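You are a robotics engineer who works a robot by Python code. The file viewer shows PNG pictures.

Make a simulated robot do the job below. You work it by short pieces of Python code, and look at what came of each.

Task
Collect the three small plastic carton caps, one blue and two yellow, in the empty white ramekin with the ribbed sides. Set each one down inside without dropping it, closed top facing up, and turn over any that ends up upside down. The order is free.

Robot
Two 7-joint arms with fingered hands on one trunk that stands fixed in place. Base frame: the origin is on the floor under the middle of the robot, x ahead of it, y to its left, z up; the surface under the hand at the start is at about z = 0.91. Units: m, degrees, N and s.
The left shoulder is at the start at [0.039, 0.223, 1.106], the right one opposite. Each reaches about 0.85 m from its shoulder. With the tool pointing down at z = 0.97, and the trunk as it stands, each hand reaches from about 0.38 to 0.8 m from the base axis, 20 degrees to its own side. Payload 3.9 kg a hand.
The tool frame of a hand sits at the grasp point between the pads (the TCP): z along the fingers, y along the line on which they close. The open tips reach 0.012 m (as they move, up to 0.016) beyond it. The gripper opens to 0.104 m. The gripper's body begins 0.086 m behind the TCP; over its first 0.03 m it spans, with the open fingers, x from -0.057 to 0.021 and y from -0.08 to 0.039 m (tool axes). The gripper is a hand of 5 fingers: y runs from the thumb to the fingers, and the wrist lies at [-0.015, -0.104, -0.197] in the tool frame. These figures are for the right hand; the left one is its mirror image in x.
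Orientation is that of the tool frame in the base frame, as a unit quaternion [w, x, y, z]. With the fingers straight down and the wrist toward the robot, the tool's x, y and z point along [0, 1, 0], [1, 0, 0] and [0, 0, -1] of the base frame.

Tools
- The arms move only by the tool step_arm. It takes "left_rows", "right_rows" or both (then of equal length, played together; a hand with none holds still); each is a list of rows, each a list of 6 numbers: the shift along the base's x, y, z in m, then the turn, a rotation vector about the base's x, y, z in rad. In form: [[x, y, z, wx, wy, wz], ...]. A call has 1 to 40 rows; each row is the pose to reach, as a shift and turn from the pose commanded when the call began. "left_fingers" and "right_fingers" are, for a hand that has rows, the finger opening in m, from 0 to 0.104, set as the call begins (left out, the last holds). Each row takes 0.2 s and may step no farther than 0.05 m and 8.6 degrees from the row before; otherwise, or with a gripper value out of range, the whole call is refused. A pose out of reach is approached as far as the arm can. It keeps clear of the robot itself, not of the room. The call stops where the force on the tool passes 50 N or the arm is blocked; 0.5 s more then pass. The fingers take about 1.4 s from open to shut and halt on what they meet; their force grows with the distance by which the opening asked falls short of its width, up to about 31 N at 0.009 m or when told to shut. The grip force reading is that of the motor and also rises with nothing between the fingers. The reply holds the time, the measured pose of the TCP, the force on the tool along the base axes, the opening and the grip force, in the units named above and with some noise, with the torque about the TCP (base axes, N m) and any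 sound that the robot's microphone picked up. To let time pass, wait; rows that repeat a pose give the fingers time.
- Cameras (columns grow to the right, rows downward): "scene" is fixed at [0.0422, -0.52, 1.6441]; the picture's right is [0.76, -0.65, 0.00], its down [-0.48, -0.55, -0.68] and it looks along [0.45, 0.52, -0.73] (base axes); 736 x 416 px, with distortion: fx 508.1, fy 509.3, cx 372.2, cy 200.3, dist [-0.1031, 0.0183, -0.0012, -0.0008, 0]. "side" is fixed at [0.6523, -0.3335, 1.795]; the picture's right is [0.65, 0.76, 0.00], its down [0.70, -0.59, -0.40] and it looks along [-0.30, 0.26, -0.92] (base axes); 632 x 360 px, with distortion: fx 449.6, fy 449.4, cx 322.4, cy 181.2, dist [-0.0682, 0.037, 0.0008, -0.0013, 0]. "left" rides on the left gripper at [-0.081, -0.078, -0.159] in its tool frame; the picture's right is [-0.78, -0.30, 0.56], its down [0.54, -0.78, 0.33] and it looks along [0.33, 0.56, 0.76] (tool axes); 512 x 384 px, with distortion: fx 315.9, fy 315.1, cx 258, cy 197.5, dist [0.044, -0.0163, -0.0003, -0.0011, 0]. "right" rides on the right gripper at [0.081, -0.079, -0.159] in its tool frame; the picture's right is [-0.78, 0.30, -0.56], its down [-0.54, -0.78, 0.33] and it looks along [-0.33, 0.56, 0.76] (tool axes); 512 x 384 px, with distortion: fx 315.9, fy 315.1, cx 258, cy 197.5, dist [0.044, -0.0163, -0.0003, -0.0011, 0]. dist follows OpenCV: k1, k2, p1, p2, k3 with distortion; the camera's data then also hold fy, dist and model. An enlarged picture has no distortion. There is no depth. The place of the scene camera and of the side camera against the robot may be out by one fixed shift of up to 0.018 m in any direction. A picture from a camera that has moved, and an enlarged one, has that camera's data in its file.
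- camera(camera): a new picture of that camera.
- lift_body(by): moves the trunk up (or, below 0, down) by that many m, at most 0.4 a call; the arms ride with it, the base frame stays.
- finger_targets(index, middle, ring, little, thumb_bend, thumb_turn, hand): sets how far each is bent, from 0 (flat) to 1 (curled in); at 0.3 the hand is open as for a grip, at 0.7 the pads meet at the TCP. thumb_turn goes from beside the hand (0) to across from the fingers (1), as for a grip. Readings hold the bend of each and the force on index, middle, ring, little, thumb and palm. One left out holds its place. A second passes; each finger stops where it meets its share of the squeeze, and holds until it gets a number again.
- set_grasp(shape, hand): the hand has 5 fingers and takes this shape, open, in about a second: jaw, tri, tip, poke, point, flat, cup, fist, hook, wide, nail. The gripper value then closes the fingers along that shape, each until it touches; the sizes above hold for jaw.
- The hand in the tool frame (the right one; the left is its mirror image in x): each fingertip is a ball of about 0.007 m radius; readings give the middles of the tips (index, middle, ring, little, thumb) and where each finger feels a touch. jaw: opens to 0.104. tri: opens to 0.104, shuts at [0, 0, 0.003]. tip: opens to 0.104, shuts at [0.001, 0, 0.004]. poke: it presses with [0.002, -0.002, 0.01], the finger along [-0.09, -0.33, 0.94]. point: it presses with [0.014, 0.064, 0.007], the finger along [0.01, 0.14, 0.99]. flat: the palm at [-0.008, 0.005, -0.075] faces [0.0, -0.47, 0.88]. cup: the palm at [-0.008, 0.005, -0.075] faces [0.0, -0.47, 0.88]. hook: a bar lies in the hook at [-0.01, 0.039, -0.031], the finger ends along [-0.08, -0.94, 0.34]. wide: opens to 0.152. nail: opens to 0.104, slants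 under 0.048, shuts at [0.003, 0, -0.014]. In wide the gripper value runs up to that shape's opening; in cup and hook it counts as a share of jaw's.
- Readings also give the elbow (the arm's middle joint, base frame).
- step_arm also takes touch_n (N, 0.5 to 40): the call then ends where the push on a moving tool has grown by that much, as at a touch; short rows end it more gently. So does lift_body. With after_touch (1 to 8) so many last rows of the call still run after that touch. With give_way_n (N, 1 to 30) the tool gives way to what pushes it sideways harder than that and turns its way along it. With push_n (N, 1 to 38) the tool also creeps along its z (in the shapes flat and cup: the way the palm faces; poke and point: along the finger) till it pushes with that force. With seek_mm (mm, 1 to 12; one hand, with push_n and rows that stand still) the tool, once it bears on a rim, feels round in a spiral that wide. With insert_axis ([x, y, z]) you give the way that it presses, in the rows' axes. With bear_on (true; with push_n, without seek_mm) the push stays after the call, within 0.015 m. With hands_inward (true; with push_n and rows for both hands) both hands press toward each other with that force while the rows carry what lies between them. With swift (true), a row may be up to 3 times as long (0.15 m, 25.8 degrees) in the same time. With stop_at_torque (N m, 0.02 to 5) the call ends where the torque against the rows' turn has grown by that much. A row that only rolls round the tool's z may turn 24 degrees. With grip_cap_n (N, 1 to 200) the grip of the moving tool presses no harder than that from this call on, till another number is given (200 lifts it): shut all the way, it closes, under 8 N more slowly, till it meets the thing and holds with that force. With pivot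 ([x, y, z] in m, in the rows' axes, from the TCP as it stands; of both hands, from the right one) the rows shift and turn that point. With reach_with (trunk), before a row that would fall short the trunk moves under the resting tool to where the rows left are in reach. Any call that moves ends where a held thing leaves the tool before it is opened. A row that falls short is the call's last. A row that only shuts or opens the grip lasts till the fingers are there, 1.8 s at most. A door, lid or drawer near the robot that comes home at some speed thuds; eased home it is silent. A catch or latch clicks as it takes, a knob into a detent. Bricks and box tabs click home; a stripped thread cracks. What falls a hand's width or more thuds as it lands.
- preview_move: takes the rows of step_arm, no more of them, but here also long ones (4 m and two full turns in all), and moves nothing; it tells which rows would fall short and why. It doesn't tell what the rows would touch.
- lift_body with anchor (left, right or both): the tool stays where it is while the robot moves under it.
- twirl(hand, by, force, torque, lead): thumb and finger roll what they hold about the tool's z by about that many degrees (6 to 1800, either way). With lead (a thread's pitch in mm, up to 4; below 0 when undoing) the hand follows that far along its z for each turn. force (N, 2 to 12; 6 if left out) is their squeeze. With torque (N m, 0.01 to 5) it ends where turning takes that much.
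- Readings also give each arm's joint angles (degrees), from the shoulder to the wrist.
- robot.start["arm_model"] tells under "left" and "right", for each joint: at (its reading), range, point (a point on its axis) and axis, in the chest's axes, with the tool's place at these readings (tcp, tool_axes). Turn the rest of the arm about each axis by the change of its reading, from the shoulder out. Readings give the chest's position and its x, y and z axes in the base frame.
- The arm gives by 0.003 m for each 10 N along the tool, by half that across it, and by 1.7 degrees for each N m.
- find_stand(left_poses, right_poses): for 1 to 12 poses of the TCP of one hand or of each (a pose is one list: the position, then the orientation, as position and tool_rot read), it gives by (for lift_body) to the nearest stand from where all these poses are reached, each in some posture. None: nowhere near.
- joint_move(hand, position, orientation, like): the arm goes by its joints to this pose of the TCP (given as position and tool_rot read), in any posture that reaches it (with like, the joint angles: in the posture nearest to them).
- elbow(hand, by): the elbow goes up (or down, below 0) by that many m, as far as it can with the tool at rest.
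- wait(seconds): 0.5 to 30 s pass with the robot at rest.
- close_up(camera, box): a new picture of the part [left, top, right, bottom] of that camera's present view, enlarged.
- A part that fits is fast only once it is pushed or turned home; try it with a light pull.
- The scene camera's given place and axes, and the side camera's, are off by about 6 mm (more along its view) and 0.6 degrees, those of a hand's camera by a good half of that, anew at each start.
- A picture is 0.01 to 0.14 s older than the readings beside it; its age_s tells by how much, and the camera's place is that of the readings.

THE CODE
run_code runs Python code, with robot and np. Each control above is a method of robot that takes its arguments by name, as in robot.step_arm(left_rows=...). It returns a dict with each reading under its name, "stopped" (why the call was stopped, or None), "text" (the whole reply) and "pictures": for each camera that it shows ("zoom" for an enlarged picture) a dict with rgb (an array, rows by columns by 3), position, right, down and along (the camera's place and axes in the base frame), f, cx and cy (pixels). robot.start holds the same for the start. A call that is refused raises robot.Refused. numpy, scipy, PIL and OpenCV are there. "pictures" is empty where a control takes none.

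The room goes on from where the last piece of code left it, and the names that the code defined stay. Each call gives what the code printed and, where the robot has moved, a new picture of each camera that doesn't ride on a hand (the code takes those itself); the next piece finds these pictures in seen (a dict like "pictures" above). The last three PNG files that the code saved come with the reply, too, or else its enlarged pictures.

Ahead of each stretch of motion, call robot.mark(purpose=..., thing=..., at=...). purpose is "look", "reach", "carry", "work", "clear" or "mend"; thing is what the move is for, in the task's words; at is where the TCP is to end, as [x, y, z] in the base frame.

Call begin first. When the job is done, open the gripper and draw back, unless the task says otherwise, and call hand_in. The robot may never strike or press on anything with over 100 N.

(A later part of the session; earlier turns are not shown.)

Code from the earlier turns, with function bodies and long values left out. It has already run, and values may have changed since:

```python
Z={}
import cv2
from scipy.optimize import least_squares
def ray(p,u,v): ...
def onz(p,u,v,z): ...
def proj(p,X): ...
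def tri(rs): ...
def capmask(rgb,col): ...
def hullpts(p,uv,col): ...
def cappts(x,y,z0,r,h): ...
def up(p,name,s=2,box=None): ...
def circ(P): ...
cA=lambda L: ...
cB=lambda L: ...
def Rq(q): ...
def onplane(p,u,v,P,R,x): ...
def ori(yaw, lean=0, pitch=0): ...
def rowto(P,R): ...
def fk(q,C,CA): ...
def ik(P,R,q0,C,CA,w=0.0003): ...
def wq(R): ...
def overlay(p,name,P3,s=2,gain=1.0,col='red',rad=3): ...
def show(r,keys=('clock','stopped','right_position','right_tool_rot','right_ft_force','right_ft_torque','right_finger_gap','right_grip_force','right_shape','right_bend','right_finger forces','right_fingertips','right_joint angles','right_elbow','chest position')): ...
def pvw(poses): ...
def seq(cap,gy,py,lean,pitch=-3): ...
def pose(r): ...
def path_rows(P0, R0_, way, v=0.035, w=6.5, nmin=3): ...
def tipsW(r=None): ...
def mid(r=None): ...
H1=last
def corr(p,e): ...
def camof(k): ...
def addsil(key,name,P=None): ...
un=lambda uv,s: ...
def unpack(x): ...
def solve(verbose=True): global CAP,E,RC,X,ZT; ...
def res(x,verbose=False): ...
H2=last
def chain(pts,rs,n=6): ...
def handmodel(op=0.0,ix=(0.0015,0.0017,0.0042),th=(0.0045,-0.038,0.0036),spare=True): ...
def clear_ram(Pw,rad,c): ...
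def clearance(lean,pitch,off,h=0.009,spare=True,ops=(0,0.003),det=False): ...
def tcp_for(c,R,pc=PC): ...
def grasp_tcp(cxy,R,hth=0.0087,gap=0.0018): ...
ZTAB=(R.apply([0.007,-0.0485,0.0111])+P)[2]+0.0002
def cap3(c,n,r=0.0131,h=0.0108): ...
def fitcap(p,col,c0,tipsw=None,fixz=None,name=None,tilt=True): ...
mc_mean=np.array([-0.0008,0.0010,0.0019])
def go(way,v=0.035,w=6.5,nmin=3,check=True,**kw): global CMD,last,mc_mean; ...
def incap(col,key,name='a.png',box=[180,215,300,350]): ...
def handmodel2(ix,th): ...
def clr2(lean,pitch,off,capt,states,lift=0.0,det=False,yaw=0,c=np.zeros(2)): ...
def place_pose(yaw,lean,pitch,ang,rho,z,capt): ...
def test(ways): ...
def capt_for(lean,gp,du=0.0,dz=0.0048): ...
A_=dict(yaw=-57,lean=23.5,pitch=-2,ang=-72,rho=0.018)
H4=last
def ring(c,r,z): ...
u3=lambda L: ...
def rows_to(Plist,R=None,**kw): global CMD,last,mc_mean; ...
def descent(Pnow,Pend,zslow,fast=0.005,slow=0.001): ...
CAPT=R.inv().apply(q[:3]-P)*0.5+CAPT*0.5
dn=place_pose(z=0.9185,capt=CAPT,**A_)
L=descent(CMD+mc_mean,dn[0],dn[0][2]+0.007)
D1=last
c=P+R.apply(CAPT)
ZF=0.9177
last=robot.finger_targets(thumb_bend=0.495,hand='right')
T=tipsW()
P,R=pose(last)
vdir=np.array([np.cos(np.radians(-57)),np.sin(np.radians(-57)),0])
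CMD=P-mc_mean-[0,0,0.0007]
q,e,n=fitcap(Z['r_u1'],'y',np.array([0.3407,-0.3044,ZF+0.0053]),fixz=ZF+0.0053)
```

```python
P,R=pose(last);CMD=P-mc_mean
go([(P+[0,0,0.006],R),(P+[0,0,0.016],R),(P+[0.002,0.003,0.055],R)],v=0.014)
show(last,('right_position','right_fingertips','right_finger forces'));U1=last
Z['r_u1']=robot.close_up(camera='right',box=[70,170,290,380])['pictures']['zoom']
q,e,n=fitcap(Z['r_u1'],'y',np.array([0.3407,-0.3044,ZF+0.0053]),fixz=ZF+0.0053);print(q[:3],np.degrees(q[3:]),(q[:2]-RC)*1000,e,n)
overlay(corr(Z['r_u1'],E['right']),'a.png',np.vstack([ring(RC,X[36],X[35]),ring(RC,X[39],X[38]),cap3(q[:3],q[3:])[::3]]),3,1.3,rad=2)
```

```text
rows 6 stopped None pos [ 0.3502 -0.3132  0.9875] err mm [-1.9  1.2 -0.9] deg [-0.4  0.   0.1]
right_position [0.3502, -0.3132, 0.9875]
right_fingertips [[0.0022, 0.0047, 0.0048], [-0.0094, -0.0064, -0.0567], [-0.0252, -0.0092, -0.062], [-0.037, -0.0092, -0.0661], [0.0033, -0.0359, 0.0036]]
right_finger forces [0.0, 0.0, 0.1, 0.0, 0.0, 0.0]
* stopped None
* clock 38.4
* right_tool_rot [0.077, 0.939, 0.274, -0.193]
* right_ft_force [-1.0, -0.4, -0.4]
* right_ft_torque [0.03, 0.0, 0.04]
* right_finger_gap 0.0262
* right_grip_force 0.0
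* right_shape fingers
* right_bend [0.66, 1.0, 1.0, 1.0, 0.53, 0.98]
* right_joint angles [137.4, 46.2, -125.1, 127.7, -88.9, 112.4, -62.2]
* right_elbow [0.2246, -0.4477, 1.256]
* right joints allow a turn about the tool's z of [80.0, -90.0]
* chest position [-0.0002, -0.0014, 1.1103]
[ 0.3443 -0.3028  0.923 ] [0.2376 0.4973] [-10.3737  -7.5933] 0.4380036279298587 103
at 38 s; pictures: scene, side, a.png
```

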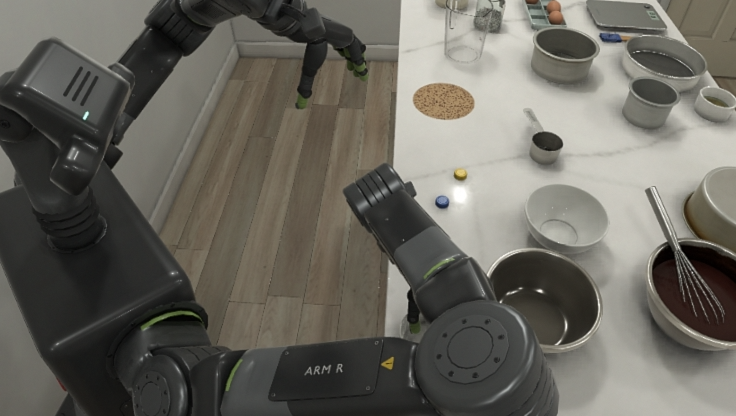

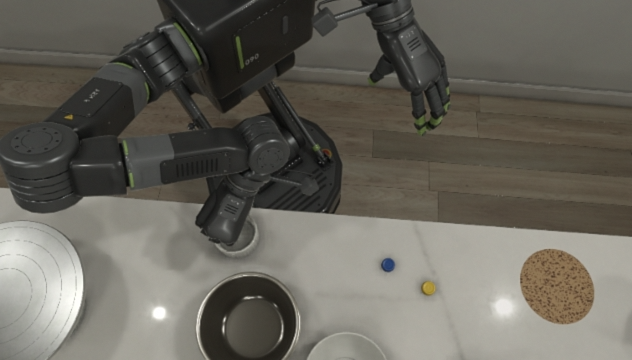

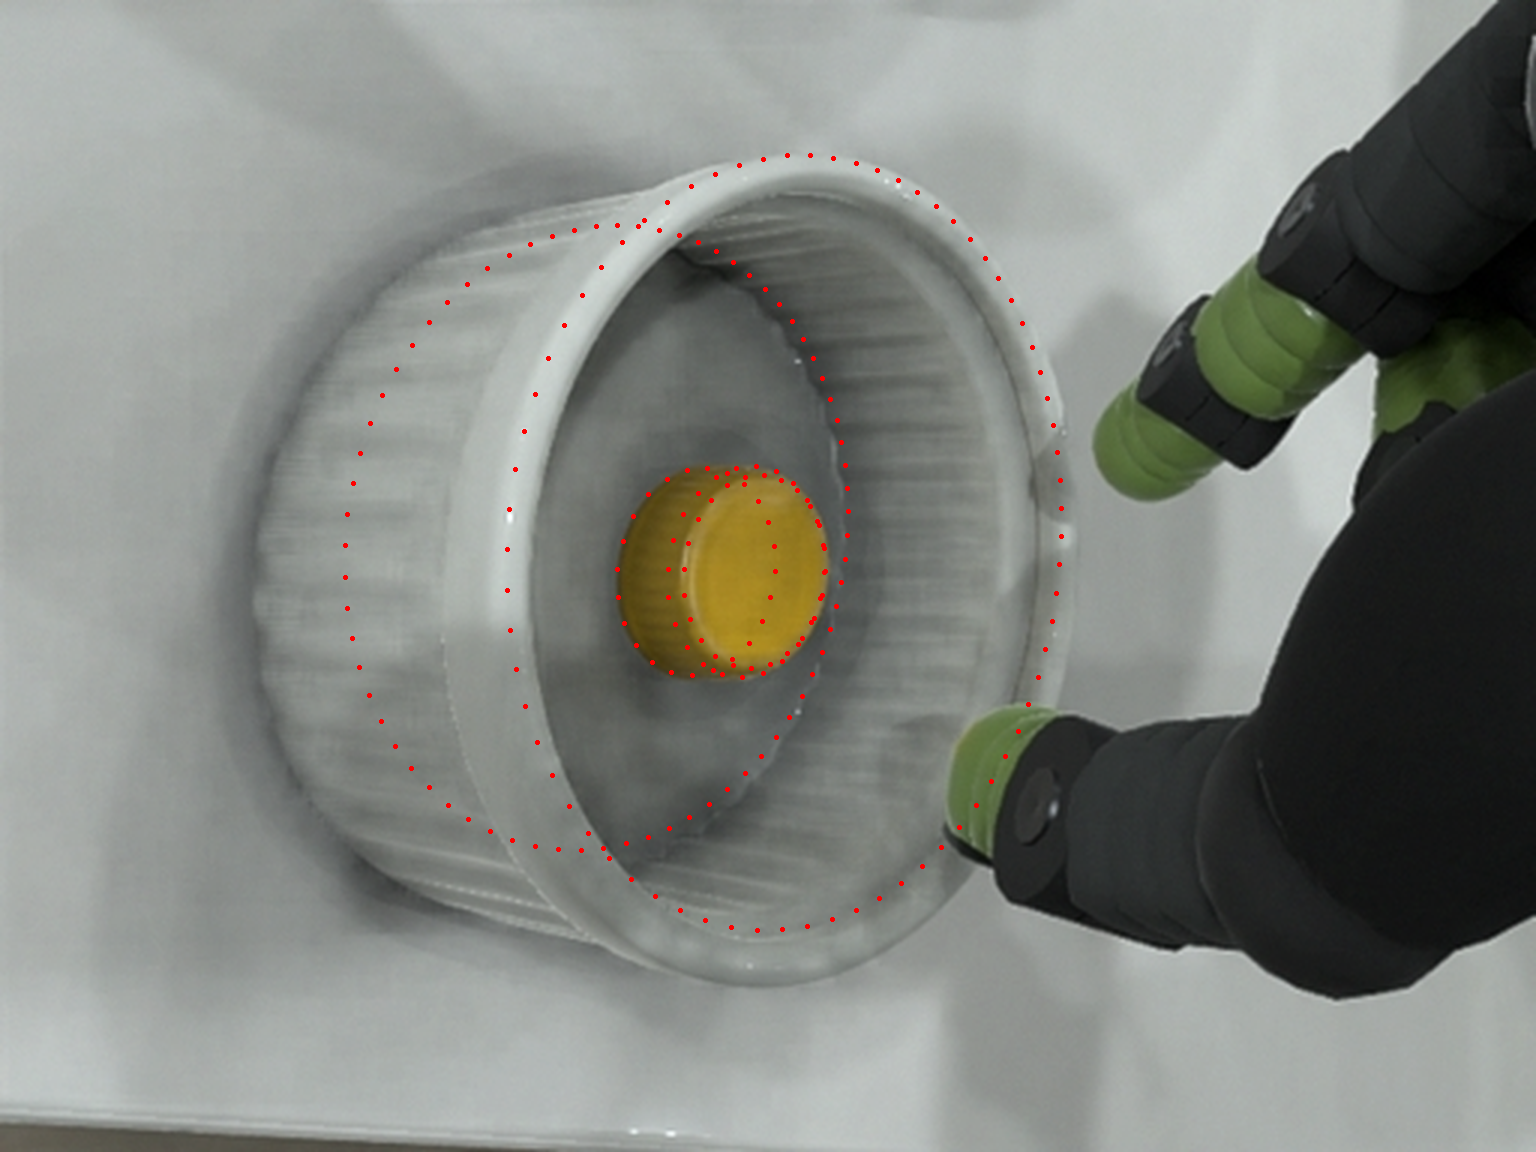

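```python
from scipy.ndimage import gaussian_filter, map_coordinates
def ramfit(key,c0,span=0.006,show_=None):
    p=corr(Z[key],E[camof(key)]);g=gaussian_filter(cv2.cvtColor(p['rgb'],cv2.COLOR_RGB2GRAY).astype(float),1.0);gy,gx=np.gradient(g)
    hsv=cv2.cvtColor(p['rgb'],cv2.COLOR_RGB2HSV);bad=cv2.dilate(((hsv[...,1]>70)|(hsv[...,2]<55)).astype(np.uint8),np.ones((9,9),np.uint8))
    t=np.linspace(0,2*np.pi,240,endpoint=False);rad=np.stack([np.cos(t),np.sin(t),0*t],1);tan=np.stack([-np.sin(t),np.cos(t),0*t],1)
    def curves(c):
        C=np.array([*c,X[35]])+X[36]*rad;v=C-p['position'];n=np.cross(tan,v);n/=np.linalg.norm(n,axis=1)[:,None]
        return [C+X[37]*n,C-X[37]*n]
    def score(c):
        s=0
        for W in curves(c):
            uv=proj(p,W);d=np.roll(uv,-1,0)-np.roll(uv,1,0);d/=np.linalg.norm(d,axis=1)[:,None]
            ok=(uv[:,0]>1)&(uv[:,1]>1)&(uv[:,0]<g.shape[1]-2)&(uv[:,1]<g.shape[0]-2);co=uv[ok][:,::-1].T
            m=np.abs(map_coordinates(gx,co,order=1)*d[ok,1]-map_coordinates(gy,co,order=1)*d[ok,0])*(1-map_coordinates(bad,co,order=0))
            s+=np.sqrt(m).sum()
        return s
    best=np.array(c0,float)
    for sp,n in [(span,25),(0.0006,7)]:
        G=[best+[a,b] for a in np.linspace(-sp,sp,n) for b in np.linspace(-sp,sp,n)];best=G[int(np.argmax([score(c) for c in G]))]
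    if show_: overlay(p,show_,np.vstack(curves(best))[::3],2,1.3,rad=1)
    return best
print('h4',(ramfit('r_h4',RC)-RC)*1000,'d1',(ramfit('r_d1',RC)-RC)*1000)
RC1=ramfit('r_u1',RC,show_='a.png');print('u1',(RC1-RC)*1000)
Z['sd_u1']=robot.close_up(camera='side',box=[195,200,280,270])['pictures']['zoom']
print('side before',(ramfit('sd_ram',RC)-RC)*1000,'now',(ramfit('sd_u1',RC,show_='b.png')-RC)*1000)
d=q[:2]-RC1;print('cap A',d*1000,np.linalg.norm(d),np.degrees(np.arctan2(d[1],d[0])))
```

```text
h4 [-0.5 -0.7] d1 [1.5 2.8]
u1 [-3.  2.]
side before [ 0.3 -0.2] now [0.7 3.2]
cap A [-7.3737 -9.5933] 0.012099683231889494 -127.54683947747195
at 38 s; pictures: a.png, b.png
```

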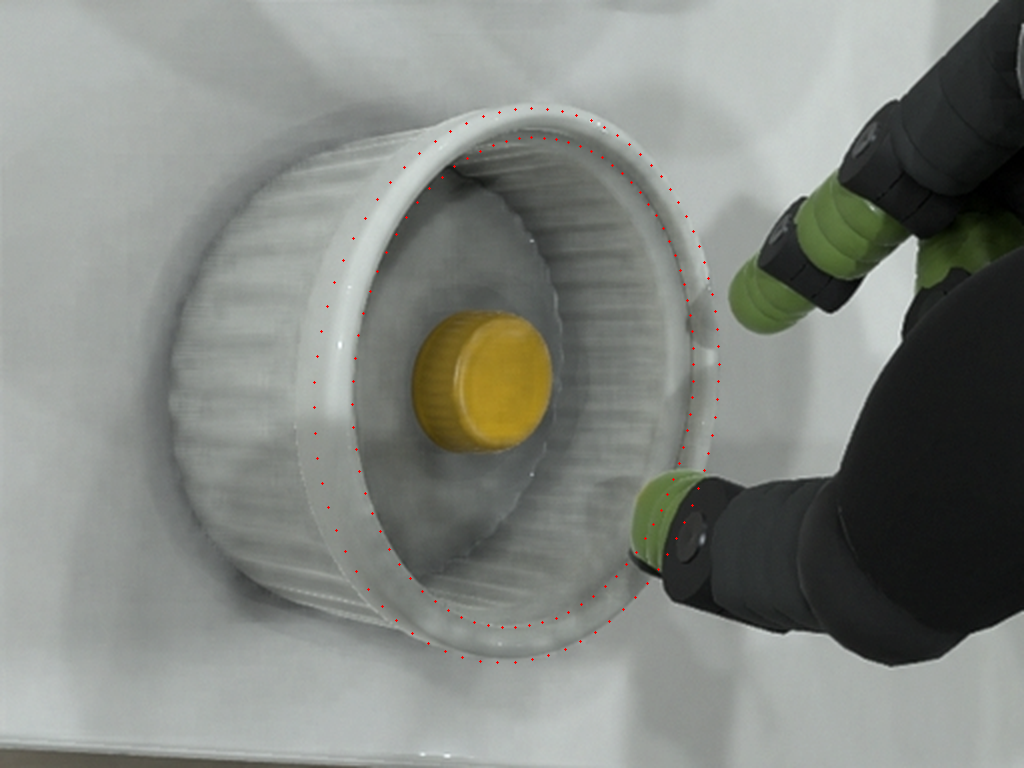

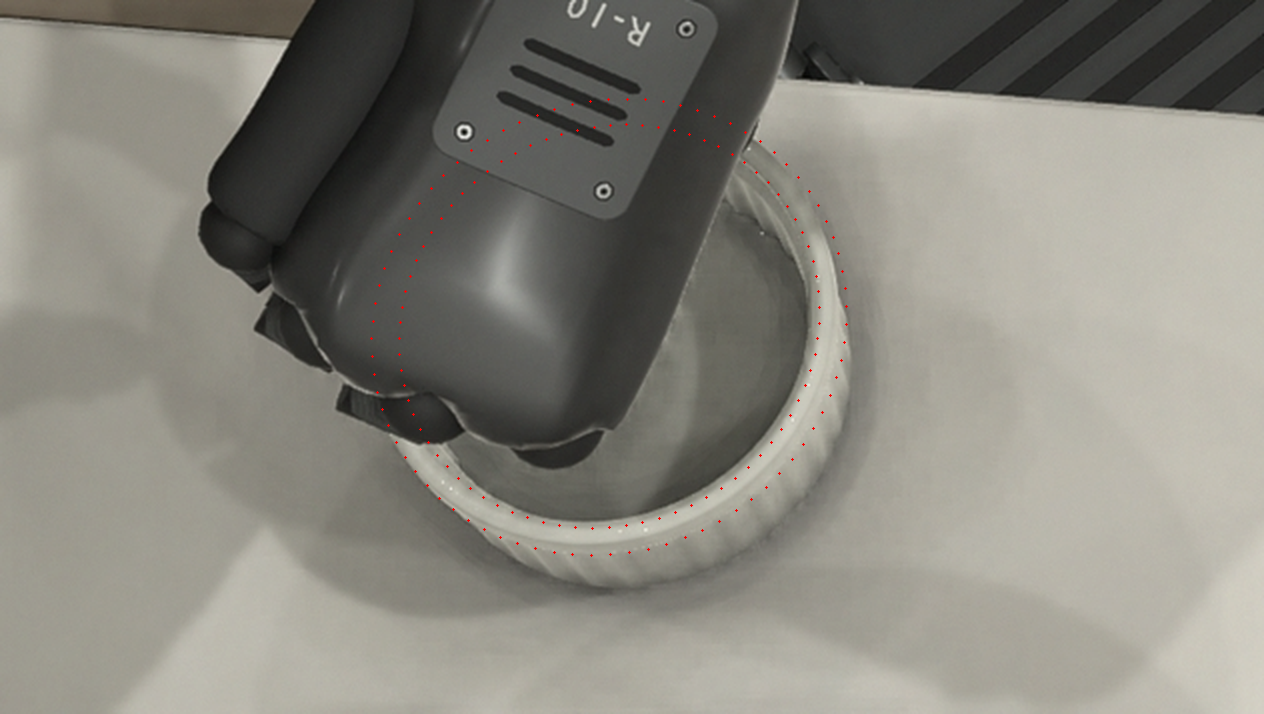

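```python
def ramfit2(key,groups,s=3,c0=None):
    p=corr(Z[key],E[camof(key)]);zt,cr,ch,rx,ry,zr,Rr,tr,zf,Rf,Rb=X[30:41]
    def f(c):
        e=[]
        for kind,L in groups.items():
            for uv in L:
                uv=un(uv,s);z={'in':zr,'out':zr,'fl':zf,'bot':zt+0.0015}[kind];W=onz(p,*uv,z);dv=W[:2]-c;rr=np.linalg.norm(dv)
                if kind in('in','out'):
                    o,d=ray(p,*uv);k=np.sqrt(1+((d[:2]@dv/rr)/d[2])**2);e.append((rr-(Rr+(tr*k if kind=='out' else -tr*k)))/k)
                else: e.append(rr-(Rf if kind=='fl' else Rb))
        return np.array(e)*1000
    r=least_squares(f,RC if c0 is None else c0,x_scale=0.001);print('rms',r.fun.std().round(2),'shift from start',((r.x-RC)*1000).round(1));return r.x
RC1=ramfit2('r_u1',{'in':[(529,590),(535,490),(560,390),(600,320),(660,258),(730,205),(805,192),(890,212),(960,270),(1010,360),(1033,460),(1032,620),(535,700),(560,790),(610,865),(680,920),(770,937),(860,912)],
 'out':[(800,155),(890,170),(970,225),(1030,320),(1065,420),(1075,560),(1062,680),(760,987),(850,965),(930,905),(680,972)],
 'fl':[(700,265),(760,305),(800,360),(830,440),(841,520),(800,710),(750,785),(700,830)],'bot':[(255,590),(270,480),(310,380),(380,290),(265,680),(300,780),(370,865)]})
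d=q[:2]-RC1;print('cap A',d*1000,np.linalg.norm(d),np.degrees(np.arctan2(d[1],d[0])));capA=q[:2].copy()
print(ramfit2('sd_u1',{'in':[(745,162),(790,225),(808,310),(795,385),(750,455),(680,505),(590,522),(500,500),(450,455)]},s=2))
```

```text
rms 0.36 shift from start [-1.7  2.1]
cap A [-8.7237 -9.7382] 0.013074190055445706 -131.85456638987688
rms 0.75 shift from start [-1.3  3.1]
[ 0.3534 -0.2922]
at 38 s; pictures: none, as the robot has not moved
```

```python
print('cup',circ([onz(corr(Z['sc_h1'],E['scene']),*un(p,2),0.95) for p in [(1133,130),(1180,70),(1260,57),(1380,110),(1410,170),(1310,231),(1180,193)]]))
ST=[((0.001,0.009,0.0057),(0.0026,-0.0295,0.0035)),((0.002,0.005,0.0048),(0.004,-0.038,0.0036))]
MID=np.array([0.0018,-0.0102,0.0046])
for du in [0,0.0025]:
  for u in [0.012,0.014,0.016,0.018]:
    res_=[]
    for l in [-4,-8,-12,-16]:
        for pt in [0,-2,-4,-6]:
            ct=capt_for(l,max(pt,-2),du,0.0045);lift=max(0,(-pt-2))*0.00025
            for v in np.arange(0.003,0.0121,0.001):
                res_.append((clr2(l,pt,[v,u],ct,ST,lift),l,pt,round(v,4),lift))
    res_.sort(reverse=True)
    for b in [res_[0],next(r_ for r_ in res_ if r_[2]>=-2)]:
        print(du,u,b[1:4],clr2(b[1],b[2],[b[3],u],capt_for(b[1],max(b[2],-2),du,0.0045),ST,b[4],det=True))
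```

```text
cup (array([ 0.8625, -0.1485,  0.0322]), np.float64(0.0006640856967216335))
0 0.012 (-8, -6, np.float64(0.01)) {'ix': 0.8, 'th': 0.9, 'm': 3.0, 'r': 3.8, 'l': 12.1, 'nail': 8.2, 'nailz': 0.3}
0 0.012 (-8, -2, np.float64(0.007)) {'ix': 1.0, 'th': 0.1, 'm': 0.3, 'r': 1.4, 'l': 10.3, 'nail': 5.7, 'nailz': 1.6}
0 0.014 (-8, -6, np.float64(0.01)) {'ix': 0.0, 'th': 0.1, 'm': 3.1, 'r': 4.2, 'l': 11.9, 'nail': 7.0, 'nailz': 0.3}
0 0.014 (-8, -2, np.float64(0.008)) {'ix': -0.6, 'th': 0.2, 'm': -0.1, 'r': 1.5, 'l': 10.1, 'nail': 5.3, 'nailz': 1.6}
0 0.016 (-12, -4, np.float64(0.009)) {'ix': -0.3, 'th': 0.0, 'm': 0.3, 'r': 0.3, 'l': 7.3, 'nail': 4.6, 'nailz': 1.3}
0 0.016 (-12, -2, np.float64(0.007)) {'ix': 0.2, 'th': -0.8, 'm': -0.8, 'r': -0.8, 'l': 6.3, 'nail': 3.1, 'nailz': 2.0}
0 0.018 (-16, -6, np.float64(0.009)) {'ix': -1.1, 'th': -0.9, 'm': 0.9, 'r': -0.8, 'l': 4.3, 'nail': 3.0, 'nailz': 1.1}
0 0.018 (-12, -2, np.float64(0.008)) {'ix': -1.5, 'th': -0.9, 'm': -1.2, 'r': -0.6, 'l': 6.2, 'nail': 2.5, 'nailz': 2.0}
0.0025 0.012 (-8, -6, np.float64(0.01)) {'ix': 1.6, 'th': 1.7, 'm': 2.9, 'r': 3.6, 'l': 12.6, 'nail': 9.7, 'nailz': 0.3}
0.0025 0.012 (-4, -2, np.float64(0.007)) {'ix': 1.2, 'th': 0.3, 'm': 1.3, 'r': 3.8, 'l': 13.7, 'nail': 7.2, 'nailz': 1.3}
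0.0025 0.014 (-8, -6, np.float64(0.01)) {'ix': 1.0, 'th': 1.1, 'm': 3.0, 'r': 3.8, 'l': 12.2, 'nail': 8.5, 'nailz': 0.3}
0.0025 0.014 (-8, -2, np.float64(0.007)) {'ix': 1.2, 'th': 0.2, 'm': 0.2, 'r': 1.3, 'l': 10.4, 'nail': 6.0, 'nailz': 1.6}
0.0025 0.016 (-8, -6, np.float64(0.01)) {'ix': 0.2, 'th': 0.3, 'm': 3.0, 'r': 4.1, 'l': 11.9, 'nail': 7.3, 'nailz': 0.3}
0.0025 0.016 (-8, -2, np.float64(0.008)) {'ix': -0.4, 'th': 0.4, 'm': -0.1, 'r': 1.4, 'l': 10.1, 'nail': 5.6, 'nailz': 1.6}
0.0025 0.018 (-12, -4, np.float64(0.009)) {'ix': -0.1, 'th': 0.3, 'm': 0.3, 'r': 0.2, 'l': 7.4, 'nail': 4.9, 'nailz': 1.3}
0.0025 0.018 (-12, -2, np.float64(0.007)) {'ix': 0.4, 'th': -0.6, 'm': -0.8, 'r': -0.9, 'l': 6.4, 'nail': 3.4, 'nailz': 2.0}
at 38 s; pictures: none, as the robot has not moved
```

```python
IX=np.array([0.0020,0.0047,0.0048]);TH=np.array([0.0020,-0.035,0.0035])
def grasp2(cxy,R,du=0.002,gap=0.0018,h=0.0098):
    u=R.apply(TH-IX);u[2]=0;u/=np.linalg.norm(u);lat=np.array([u[1],-u[0],0])   # lat = tool +x side
    P=np.array([*cxy,0])-u*(0.020+gap)-lat*du-R.apply(IX);P[2]=ZTAB+h-min(R.apply(TH)[2],R.apply(IX)[2]);return P,lat
Rg=ori(-15,-9,-2);Pg,lat=grasp2(CAP['y2'],Rg);print(Pg,lat,Rg.apply([1,0,0]),(Rg.apply(np.array([IX,TH]))+Pg-[*CAP['y2'],ZTAB])*1000)
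robot.mark(purpose='reach',thing='second yellow carton cap',at=[float(v) for v in Pg])
way=[(np.array([0.44,-0.25,1.005]),ori(-47,16,-2)),(np.array([0.61,-0.125,0.985]),ori(-22,-4,-2)),(Pg+[-0.004,-0.003,0.036],ori(-15.5,-9,-2)),(Pg+[0,0,0.024],Rg)]
print(test([way,[(Pg,Rg)]]))
last=robot.finger_targets(thumb_bend=0.44,hand='right')
go(way,v=0.04,w=7)
show(last,('right_position','right_fingertips','right_finger forces'));H5=last
Z['r_h5']=robot.close_up(camera='right',box=[165,190,315,350])['pictures']['zoom']
q,e,n=fitcap(Z['r_h5'],'y',np.array([*CAP['y2'],ZTAB+0.005]),fixz=ZTAB+0.005,tilt=False,name='a.png');print(q[:3],(q[:2]-CAP['y2'])*1000,e,n)
```

```text
[ 0.6933 -0.0799  0.9234] [0.2539 0.9672 0.    ] [0.2504 0.9554 0.1563] [[ 20.5781  -7.4688   9.9023]
 [-17.8418   2.6152   9.8   ]]
(15, 'every row is in reach')
rows 13 stopped None pos [ 0.6944 -0.0747  0.9457] err mm [ 1.1  5.2 -1.7] deg [0.1 0.2 0.2]
right_position [0.6944, -0.0747, 0.9457]
right_fingertips [[0.002, 0.0065, 0.0044], [-0.0094, -0.0064, -0.0567], [-0.0252, -0.0092, -0.062], [-0.037, -0.0092, -0.0661], [0.0025, -0.042, 0.0025]]
right_finger forces [0.0, 0.0, 0.0, 0.1, 0.0, 0.0]
* stopped None
* clock 42.7
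* right_tool_rot [-0.036, 0.789, 0.609, 0.072]
* right_ft_force [-0.2, 0.0, 0.3]
* right_ft_torque [-0.03, 0.0, -0.03]
* right_finger_gap 0.0331
* right_grip_force 0.0
* right_shape fingers
* right_bend [0.66, 1.0, 1.0, 1.0, 0.47, 0.98]
* right_joint angles [109.4, 15.9, -109.4, 65.8, -106.3, 58.7, -103.5]
* right_elbow [0.351, -0.2972, 1.1754]
* right joints allow a turn about the tool's z of [50.0, -40.0]
* chest position [0.0018, 0.0001, 1.1091]
[ 0.6789 -0.0707  0.9142] [0.7936 0.285 ] 0.4041716325493374 109
at 43 s; pictures: scene, side, a.png
```

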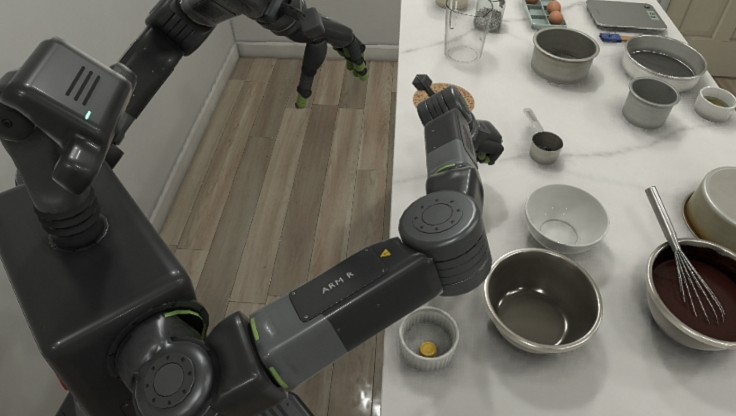

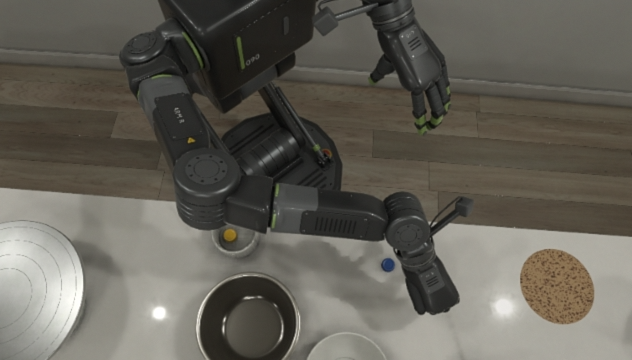

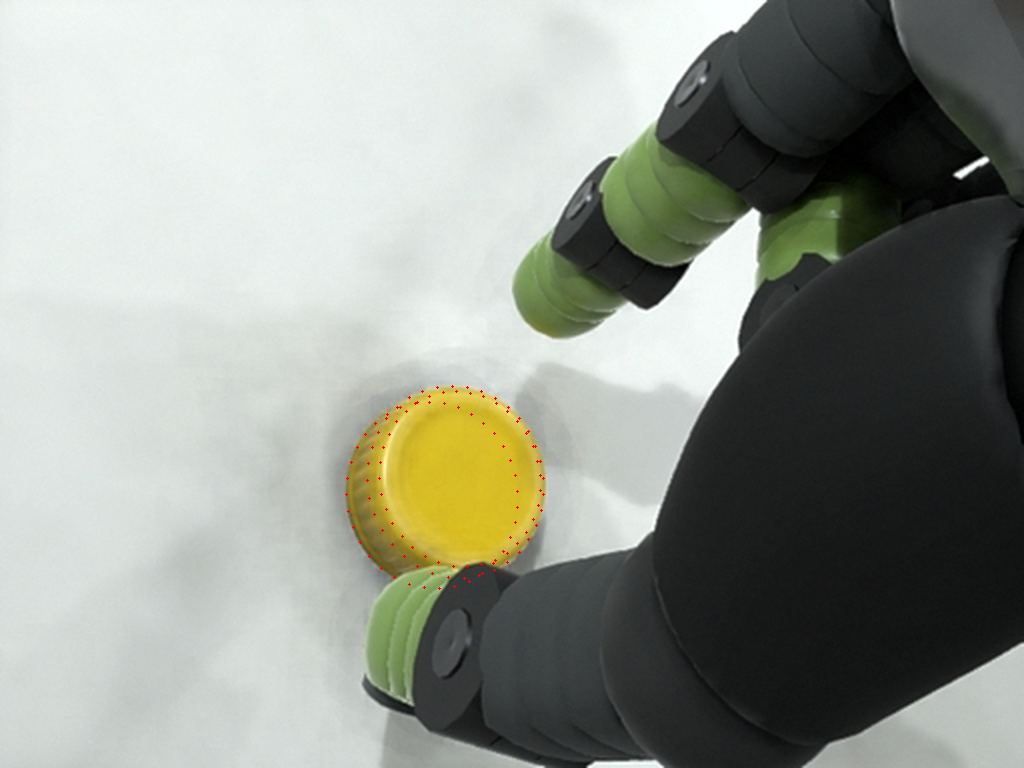

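```python
def camoff(key,r):
    P,R=pose(r);p=Z[key];return R.inv().apply(p['position']-P)
for k,r_ in [('r_h1f',H1),('r_h2f',H2),('r_h4c',H4),('r_u1',U1),('r_d1',D1),('r_h5',H5)]: print(k,camoff(k,r_))
Z['sc_r2']=robot.close_up(camera='scene',box=[390,300,470,380])['pictures']['zoom']
Z['sd_r2']=robot.close_up(camera='side',box=[200,205,275,268])['pictures']['zoom']
for k in ['sc_r2','sd_r2']:
    p=corr(Z[k],E[camof(k)]);overlay(p,k+'.png',np.vstack([ring(RC1,X[36],X[35]),cap3(np.array([*capA,ZF+0.0053]),[0,0])[::4]]),2,1.4,rad=1)
```

```text
r_h1f [ 0.0821 -0.0786 -0.1585]
r_h2f [ 0.0821 -0.0786 -0.1586]
r_h4c [ 0.0805 -0.0787 -0.1577]
r_u1 [ 0.0802 -0.0778 -0.1586]
r_d1 [ 0.0809 -0.0788 -0.1584]
r_h5 [ 0.081  -0.0791 -0.1606]
at 43 s; pictures: sc_r2.png, sd_r2.png
```

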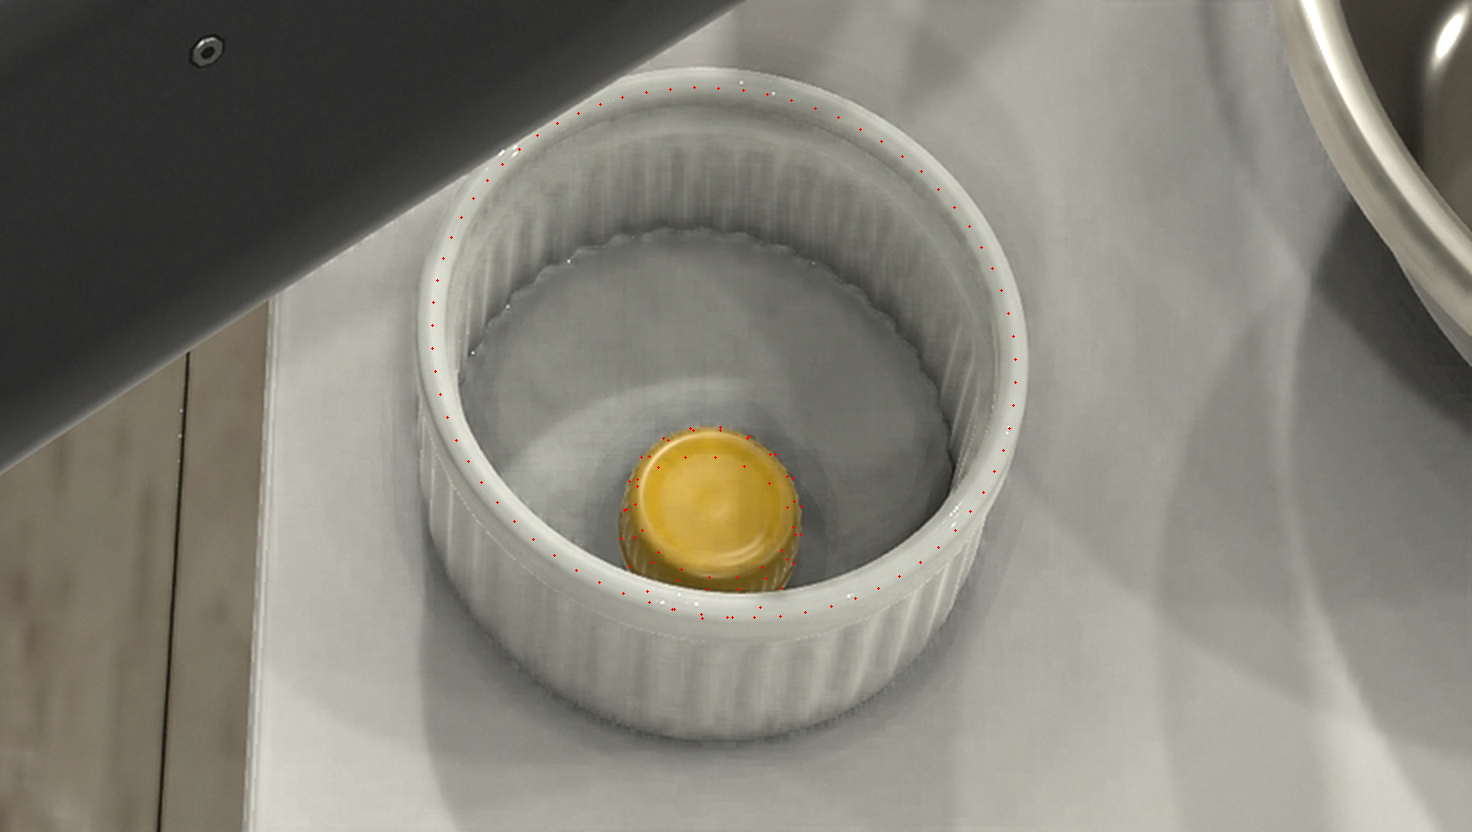

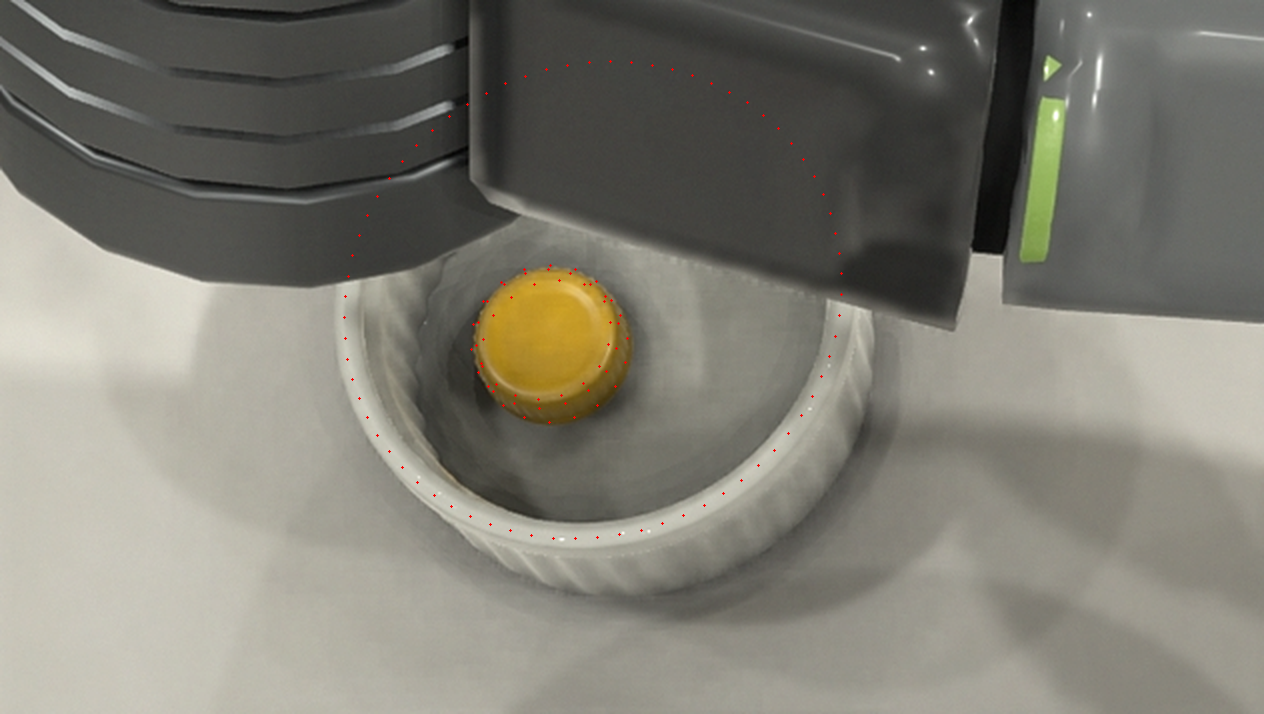

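```python
COFF=np.array([0.0811,-0.0786,-0.1585])
def settled(key): 
    P,R=pose(last);return Z[key]['position']-R.apply(COFF)
CMD=settled('r_h5')-mc_mean
IX=np.array([0.0020,0.0065,0.0044]);TH=np.array([0.0020,-0.034,0.0032])
cy2=(q[:2]+CAP['y2'])/2
Pg,lat=grasp2(cy2,Rg,du=0.0018,gap=0.0022,h=0.0098)
go([(Pg+[0,0,0.012],Rg),(Pg,Rg)],v=0.005,touch_n=2.5)
show(last,('right_position','right_fingertips','right_finger forces'))
def pregrasp(col,key,c):
    Z[key]=robot.close_up(camera='right',box=[180,215,300,350])['pictures']['zoom']
    q,e,n=fitcap(Z[key],col,np.array([*c,ZTAB+0.005]),fixz=ZTAB+0.005,tilt=False,name='a.png')
    P,R=pose(last);ix=tipsW()[0];t=R.apply(TH)+P;u=(t-ix)[:2];u/=np.linalg.norm(u);lat=np.array([u[1],-u[0]]);d=q[:2]-ix[:2]
    print('cap',q[:2],'along from index',round(d@u*1000,1),'lateral',round(d@lat*1000,1),'tip heights',((tipsW()[[0,4],2]-ZTAB)*1000).round(1),'settled diff',((settled(key)-P)*1000).round(1));return q
q=pregrasp('y','r_g2',cy2)
```

```text
rows 8 stopped None pos [ 0.6928 -0.0818  0.9237] err mm [ 0.4 -2.7  0.6] deg [0.1 0.  0.2]
right_position [0.6928, -0.0818, 0.9237]
right_fingertips [[0.0023, 0.0072, 0.0047], [-0.0094, -0.0064, -0.0567], [-0.0252, -0.0092, -0.062], [-0.037, -0.0092, -0.0661], [0.0025, -0.042, 0.0025]]
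right_finger forces [0.1, 0.1, 0.1, 0.1, 0.8, 0.0]
* stopped None
* clock 44.6
* right_tool_rot [-0.035, 0.789, 0.609, 0.073]
* right_ft_force [-0.2, 0.6, 1.3]
* right_ft_torque [0.0, 0.04, 0.01]
* right_finger_gap 0.0336
* right_grip_force 0.3
* right_shape fingers
* right_bend [0.65, 1.0, 1.0, 1.0, 0.47, 0.98]
* right_touch [None, None, None, None, [-0.0023, -0.0461, 0.0112]]
* right_joint angles [107.8, 16.7, -111.9, 67.0, -108.3, 55.8, -101.0]
* right_elbow [0.3516, -0.299, 1.1692]
* right joints allow a turn about the tool's z of [50.0, -40.0]
* chest position [0.0008, 0.0008, 1.1121]
cap [ 0.6781 -0.0709] along from index 24.3 lateral 4.1 tip heights [10.4 11. ] settled diff [-0.9 -0.5 -0.6]
at 45 s; pictures: scene, side, a.png
```

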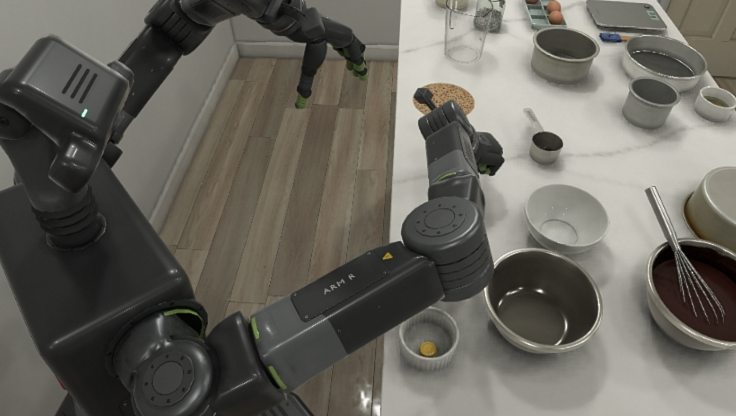

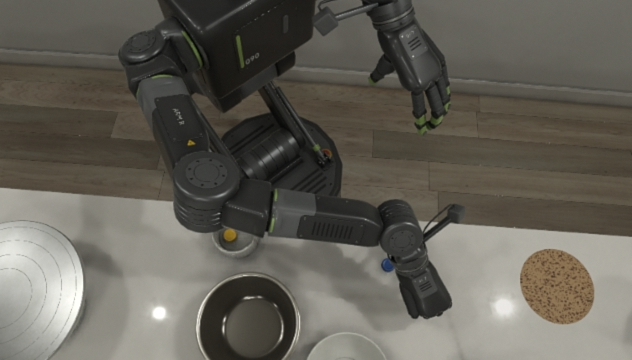

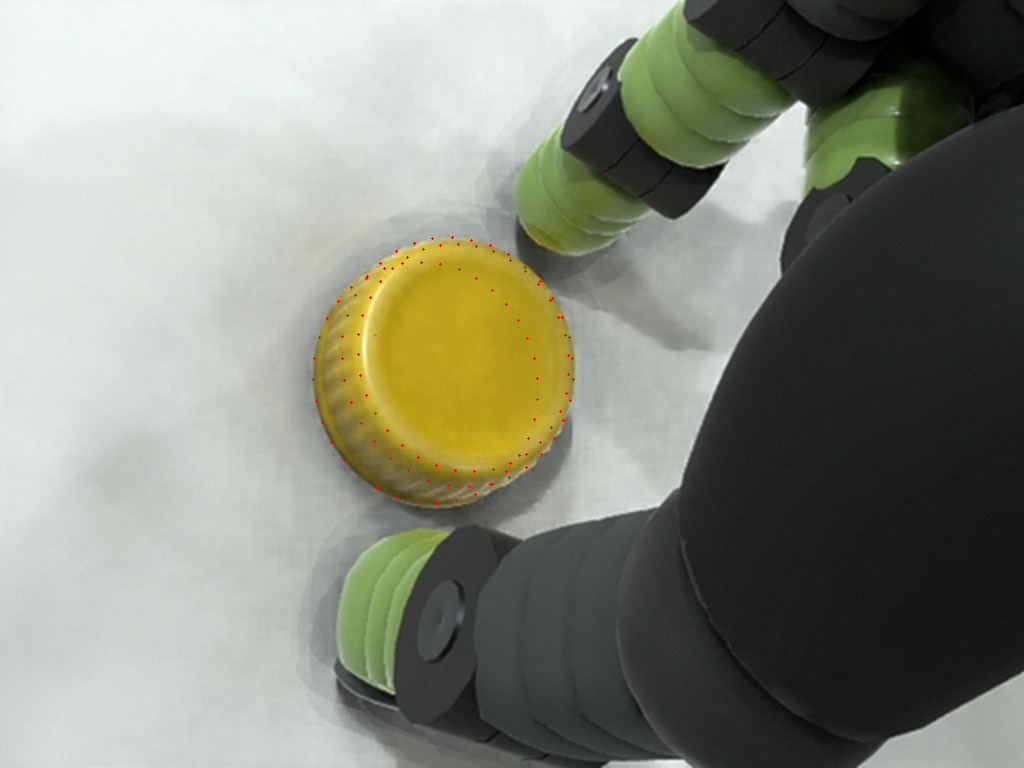

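```python
Ps=settled('r_g2');P,R=pose(last);CMD=Ps-mc_mean
IX=np.array([0.0023,0.0072,0.0047])
Rg=ori(-15,-9,-0.3)
Pg,lat=grasp2(q[:2],Rg,du=0.0012,gap=0.0015);Pg[2]=Ps[2]+0.0002;print((Pg-Ps)*1000)
go([(Pg,Rg)],nmin=2)
print(last['right_finger forces'],last['right_fingertips'])
q=pregrasp('y','r_g2b',q[:2])
```

```text
[-0.9291  3.9322  0.2   ]
rows 3 stopped None pos [ 0.693  -0.0808  0.9213] err mm [ 2.1 -2.5 -2. ] deg [-0.2 -0.2 -0.1]
[0.1, 0.0, 0.1, 0.1, 0.1, 0.0] [[0.0023, 0.0072, 0.0047], [-0.0094, -0.0064, -0.0567], [-0.0252, -0.0092, -0.062], [-0.037, -0.0092, -0.0661], [0.005, -0.0428, 0.0032]]
cap [ 0.6793 -0.0706] along from index 23.1 lateral 3.6 tip heights [7.8 9.3] settled diff [-0.7  1.   1.1]
at 45 s; pictures: scene, side, a.png
```

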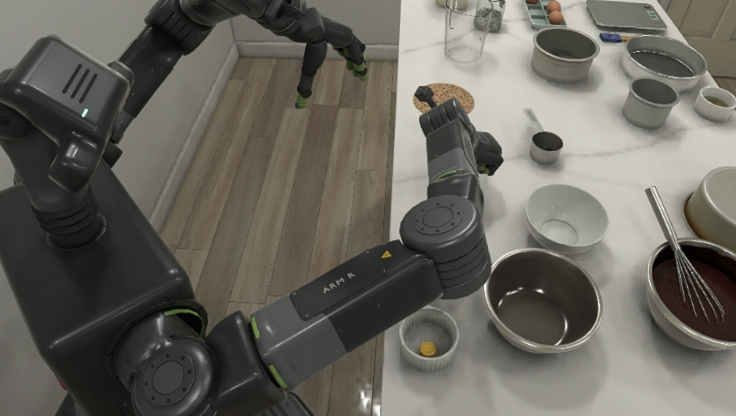

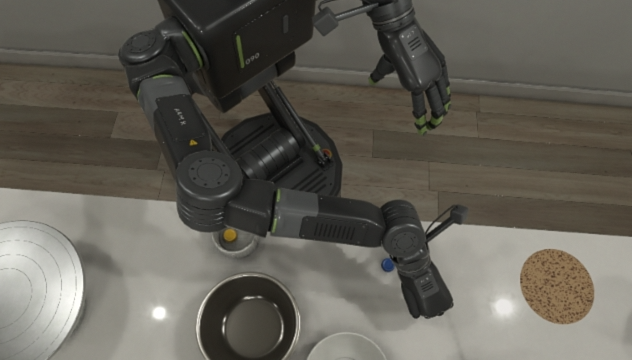

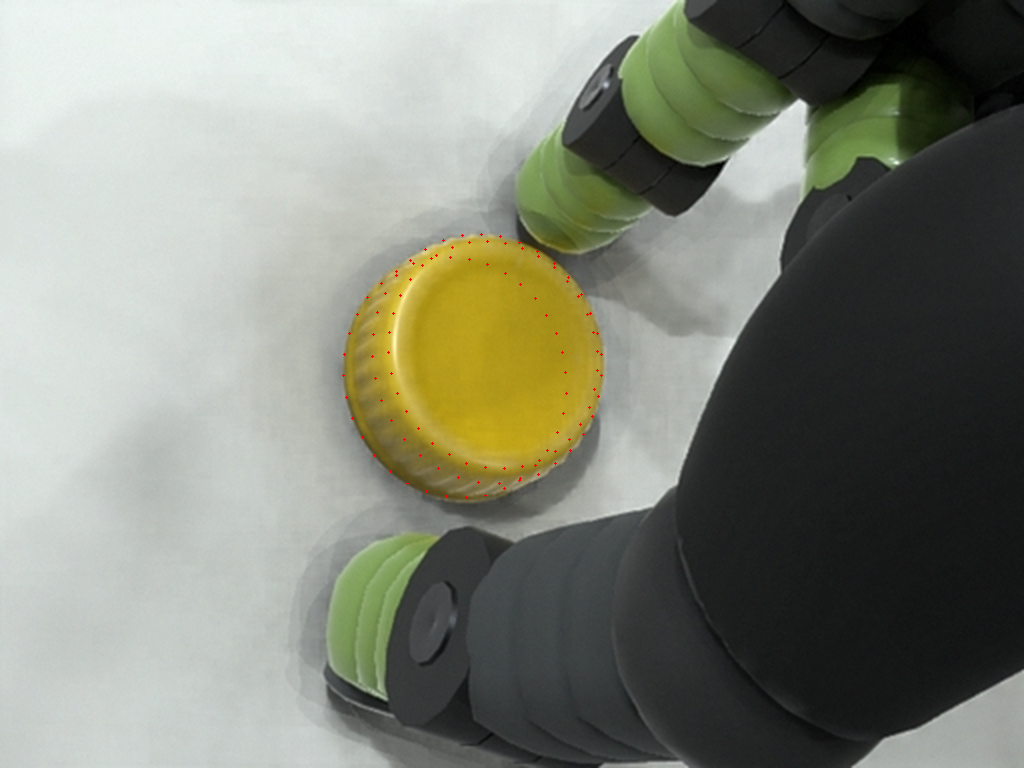

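```python
last=robot.finger_targets(thumb_bend=0.55,hand='right')
show(last,('right_position','right_fingertips','right_finger forces'))
def incap(col,key,name='a.png',box=[180,215,300,350]):
    Z[key]=robot.close_up(camera='right',box=box)['pictures']['zoom']
    P,R=pose(last);Ps=settled(key);T=R.apply(np.array(last['right_fingertips']))+Ps;m=(T[0]+T[4])/2
    q,e,n=fitcap(Z[key],col,m-[0,0,0.005],name=name)
    u=(T[4]-T[0])[:2];u/=np.linalg.norm(u);lat=np.array([u[1],-u[0]]);d=q[:3]-m
    print('cap',q[:3],'from tips mid: along',round(d[:2]@u*1000,1),'lateral',round(d[:2]@lat*1000,1),'z',round(d[2]*1000,1),'tilt',np.degrees(q[3:]).round(1),round(e,2),n,'settled diff',((Ps-P)*1000).round(1))
    return q,R.inv().apply(q[:3]-Ps)
q,ct=incap('y','r_g2c')
```

```text
right_position [0.692, -0.0806, 0.9215]
right_fingertips [[0.0006, 0.0114, 0.006], [-0.0094, -0.0064, -0.0567], [-0.0252, -0.0092, -0.062], [-0.037, -0.0092, -0.0661], [0.0037, -0.0268, 0.0031]]
right_finger forces [2.6, 0.0, 0.0, 0.0, 2.6, 0.0]
* stopped None
* clock 46.7
* right_tool_rot [-0.043, 0.791, 0.607, 0.065]
* right_ft_force [0.2, 0.1, 2.0]
* right_mean force [-0.1, -0.24, 0.27]
* right_ft_torque [-0.01, -0.01, -0.01]
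* right_finger_gap 0.023
* right_grip_force 2.7
* right_shape fingers
* right_bend [0.61, 1.0, 1.0, 1.0, 0.56, 0.99]
* right_touch [[0.0019, 0.0064, 0.0055], None, None, None, [0.0038, -0.022, 0.0042]]
* right_joint angles [107.4, 16.0, -111.2, 65.5, -106.5, 56.5, -102.6]
* right_elbow [0.3531, -0.2972, 1.1687]
* chest position [0.0009, 0.0008, 1.1121]
cap [ 0.6883 -0.072   0.9132] from tips mid: along -1.3 lateral 3.4 z -5.4 tilt [-1.6 -5.8] 0.39 107 settled diff [0.6 1.1 1.4]
at 47 s; pictures: scene, side, a.png
```

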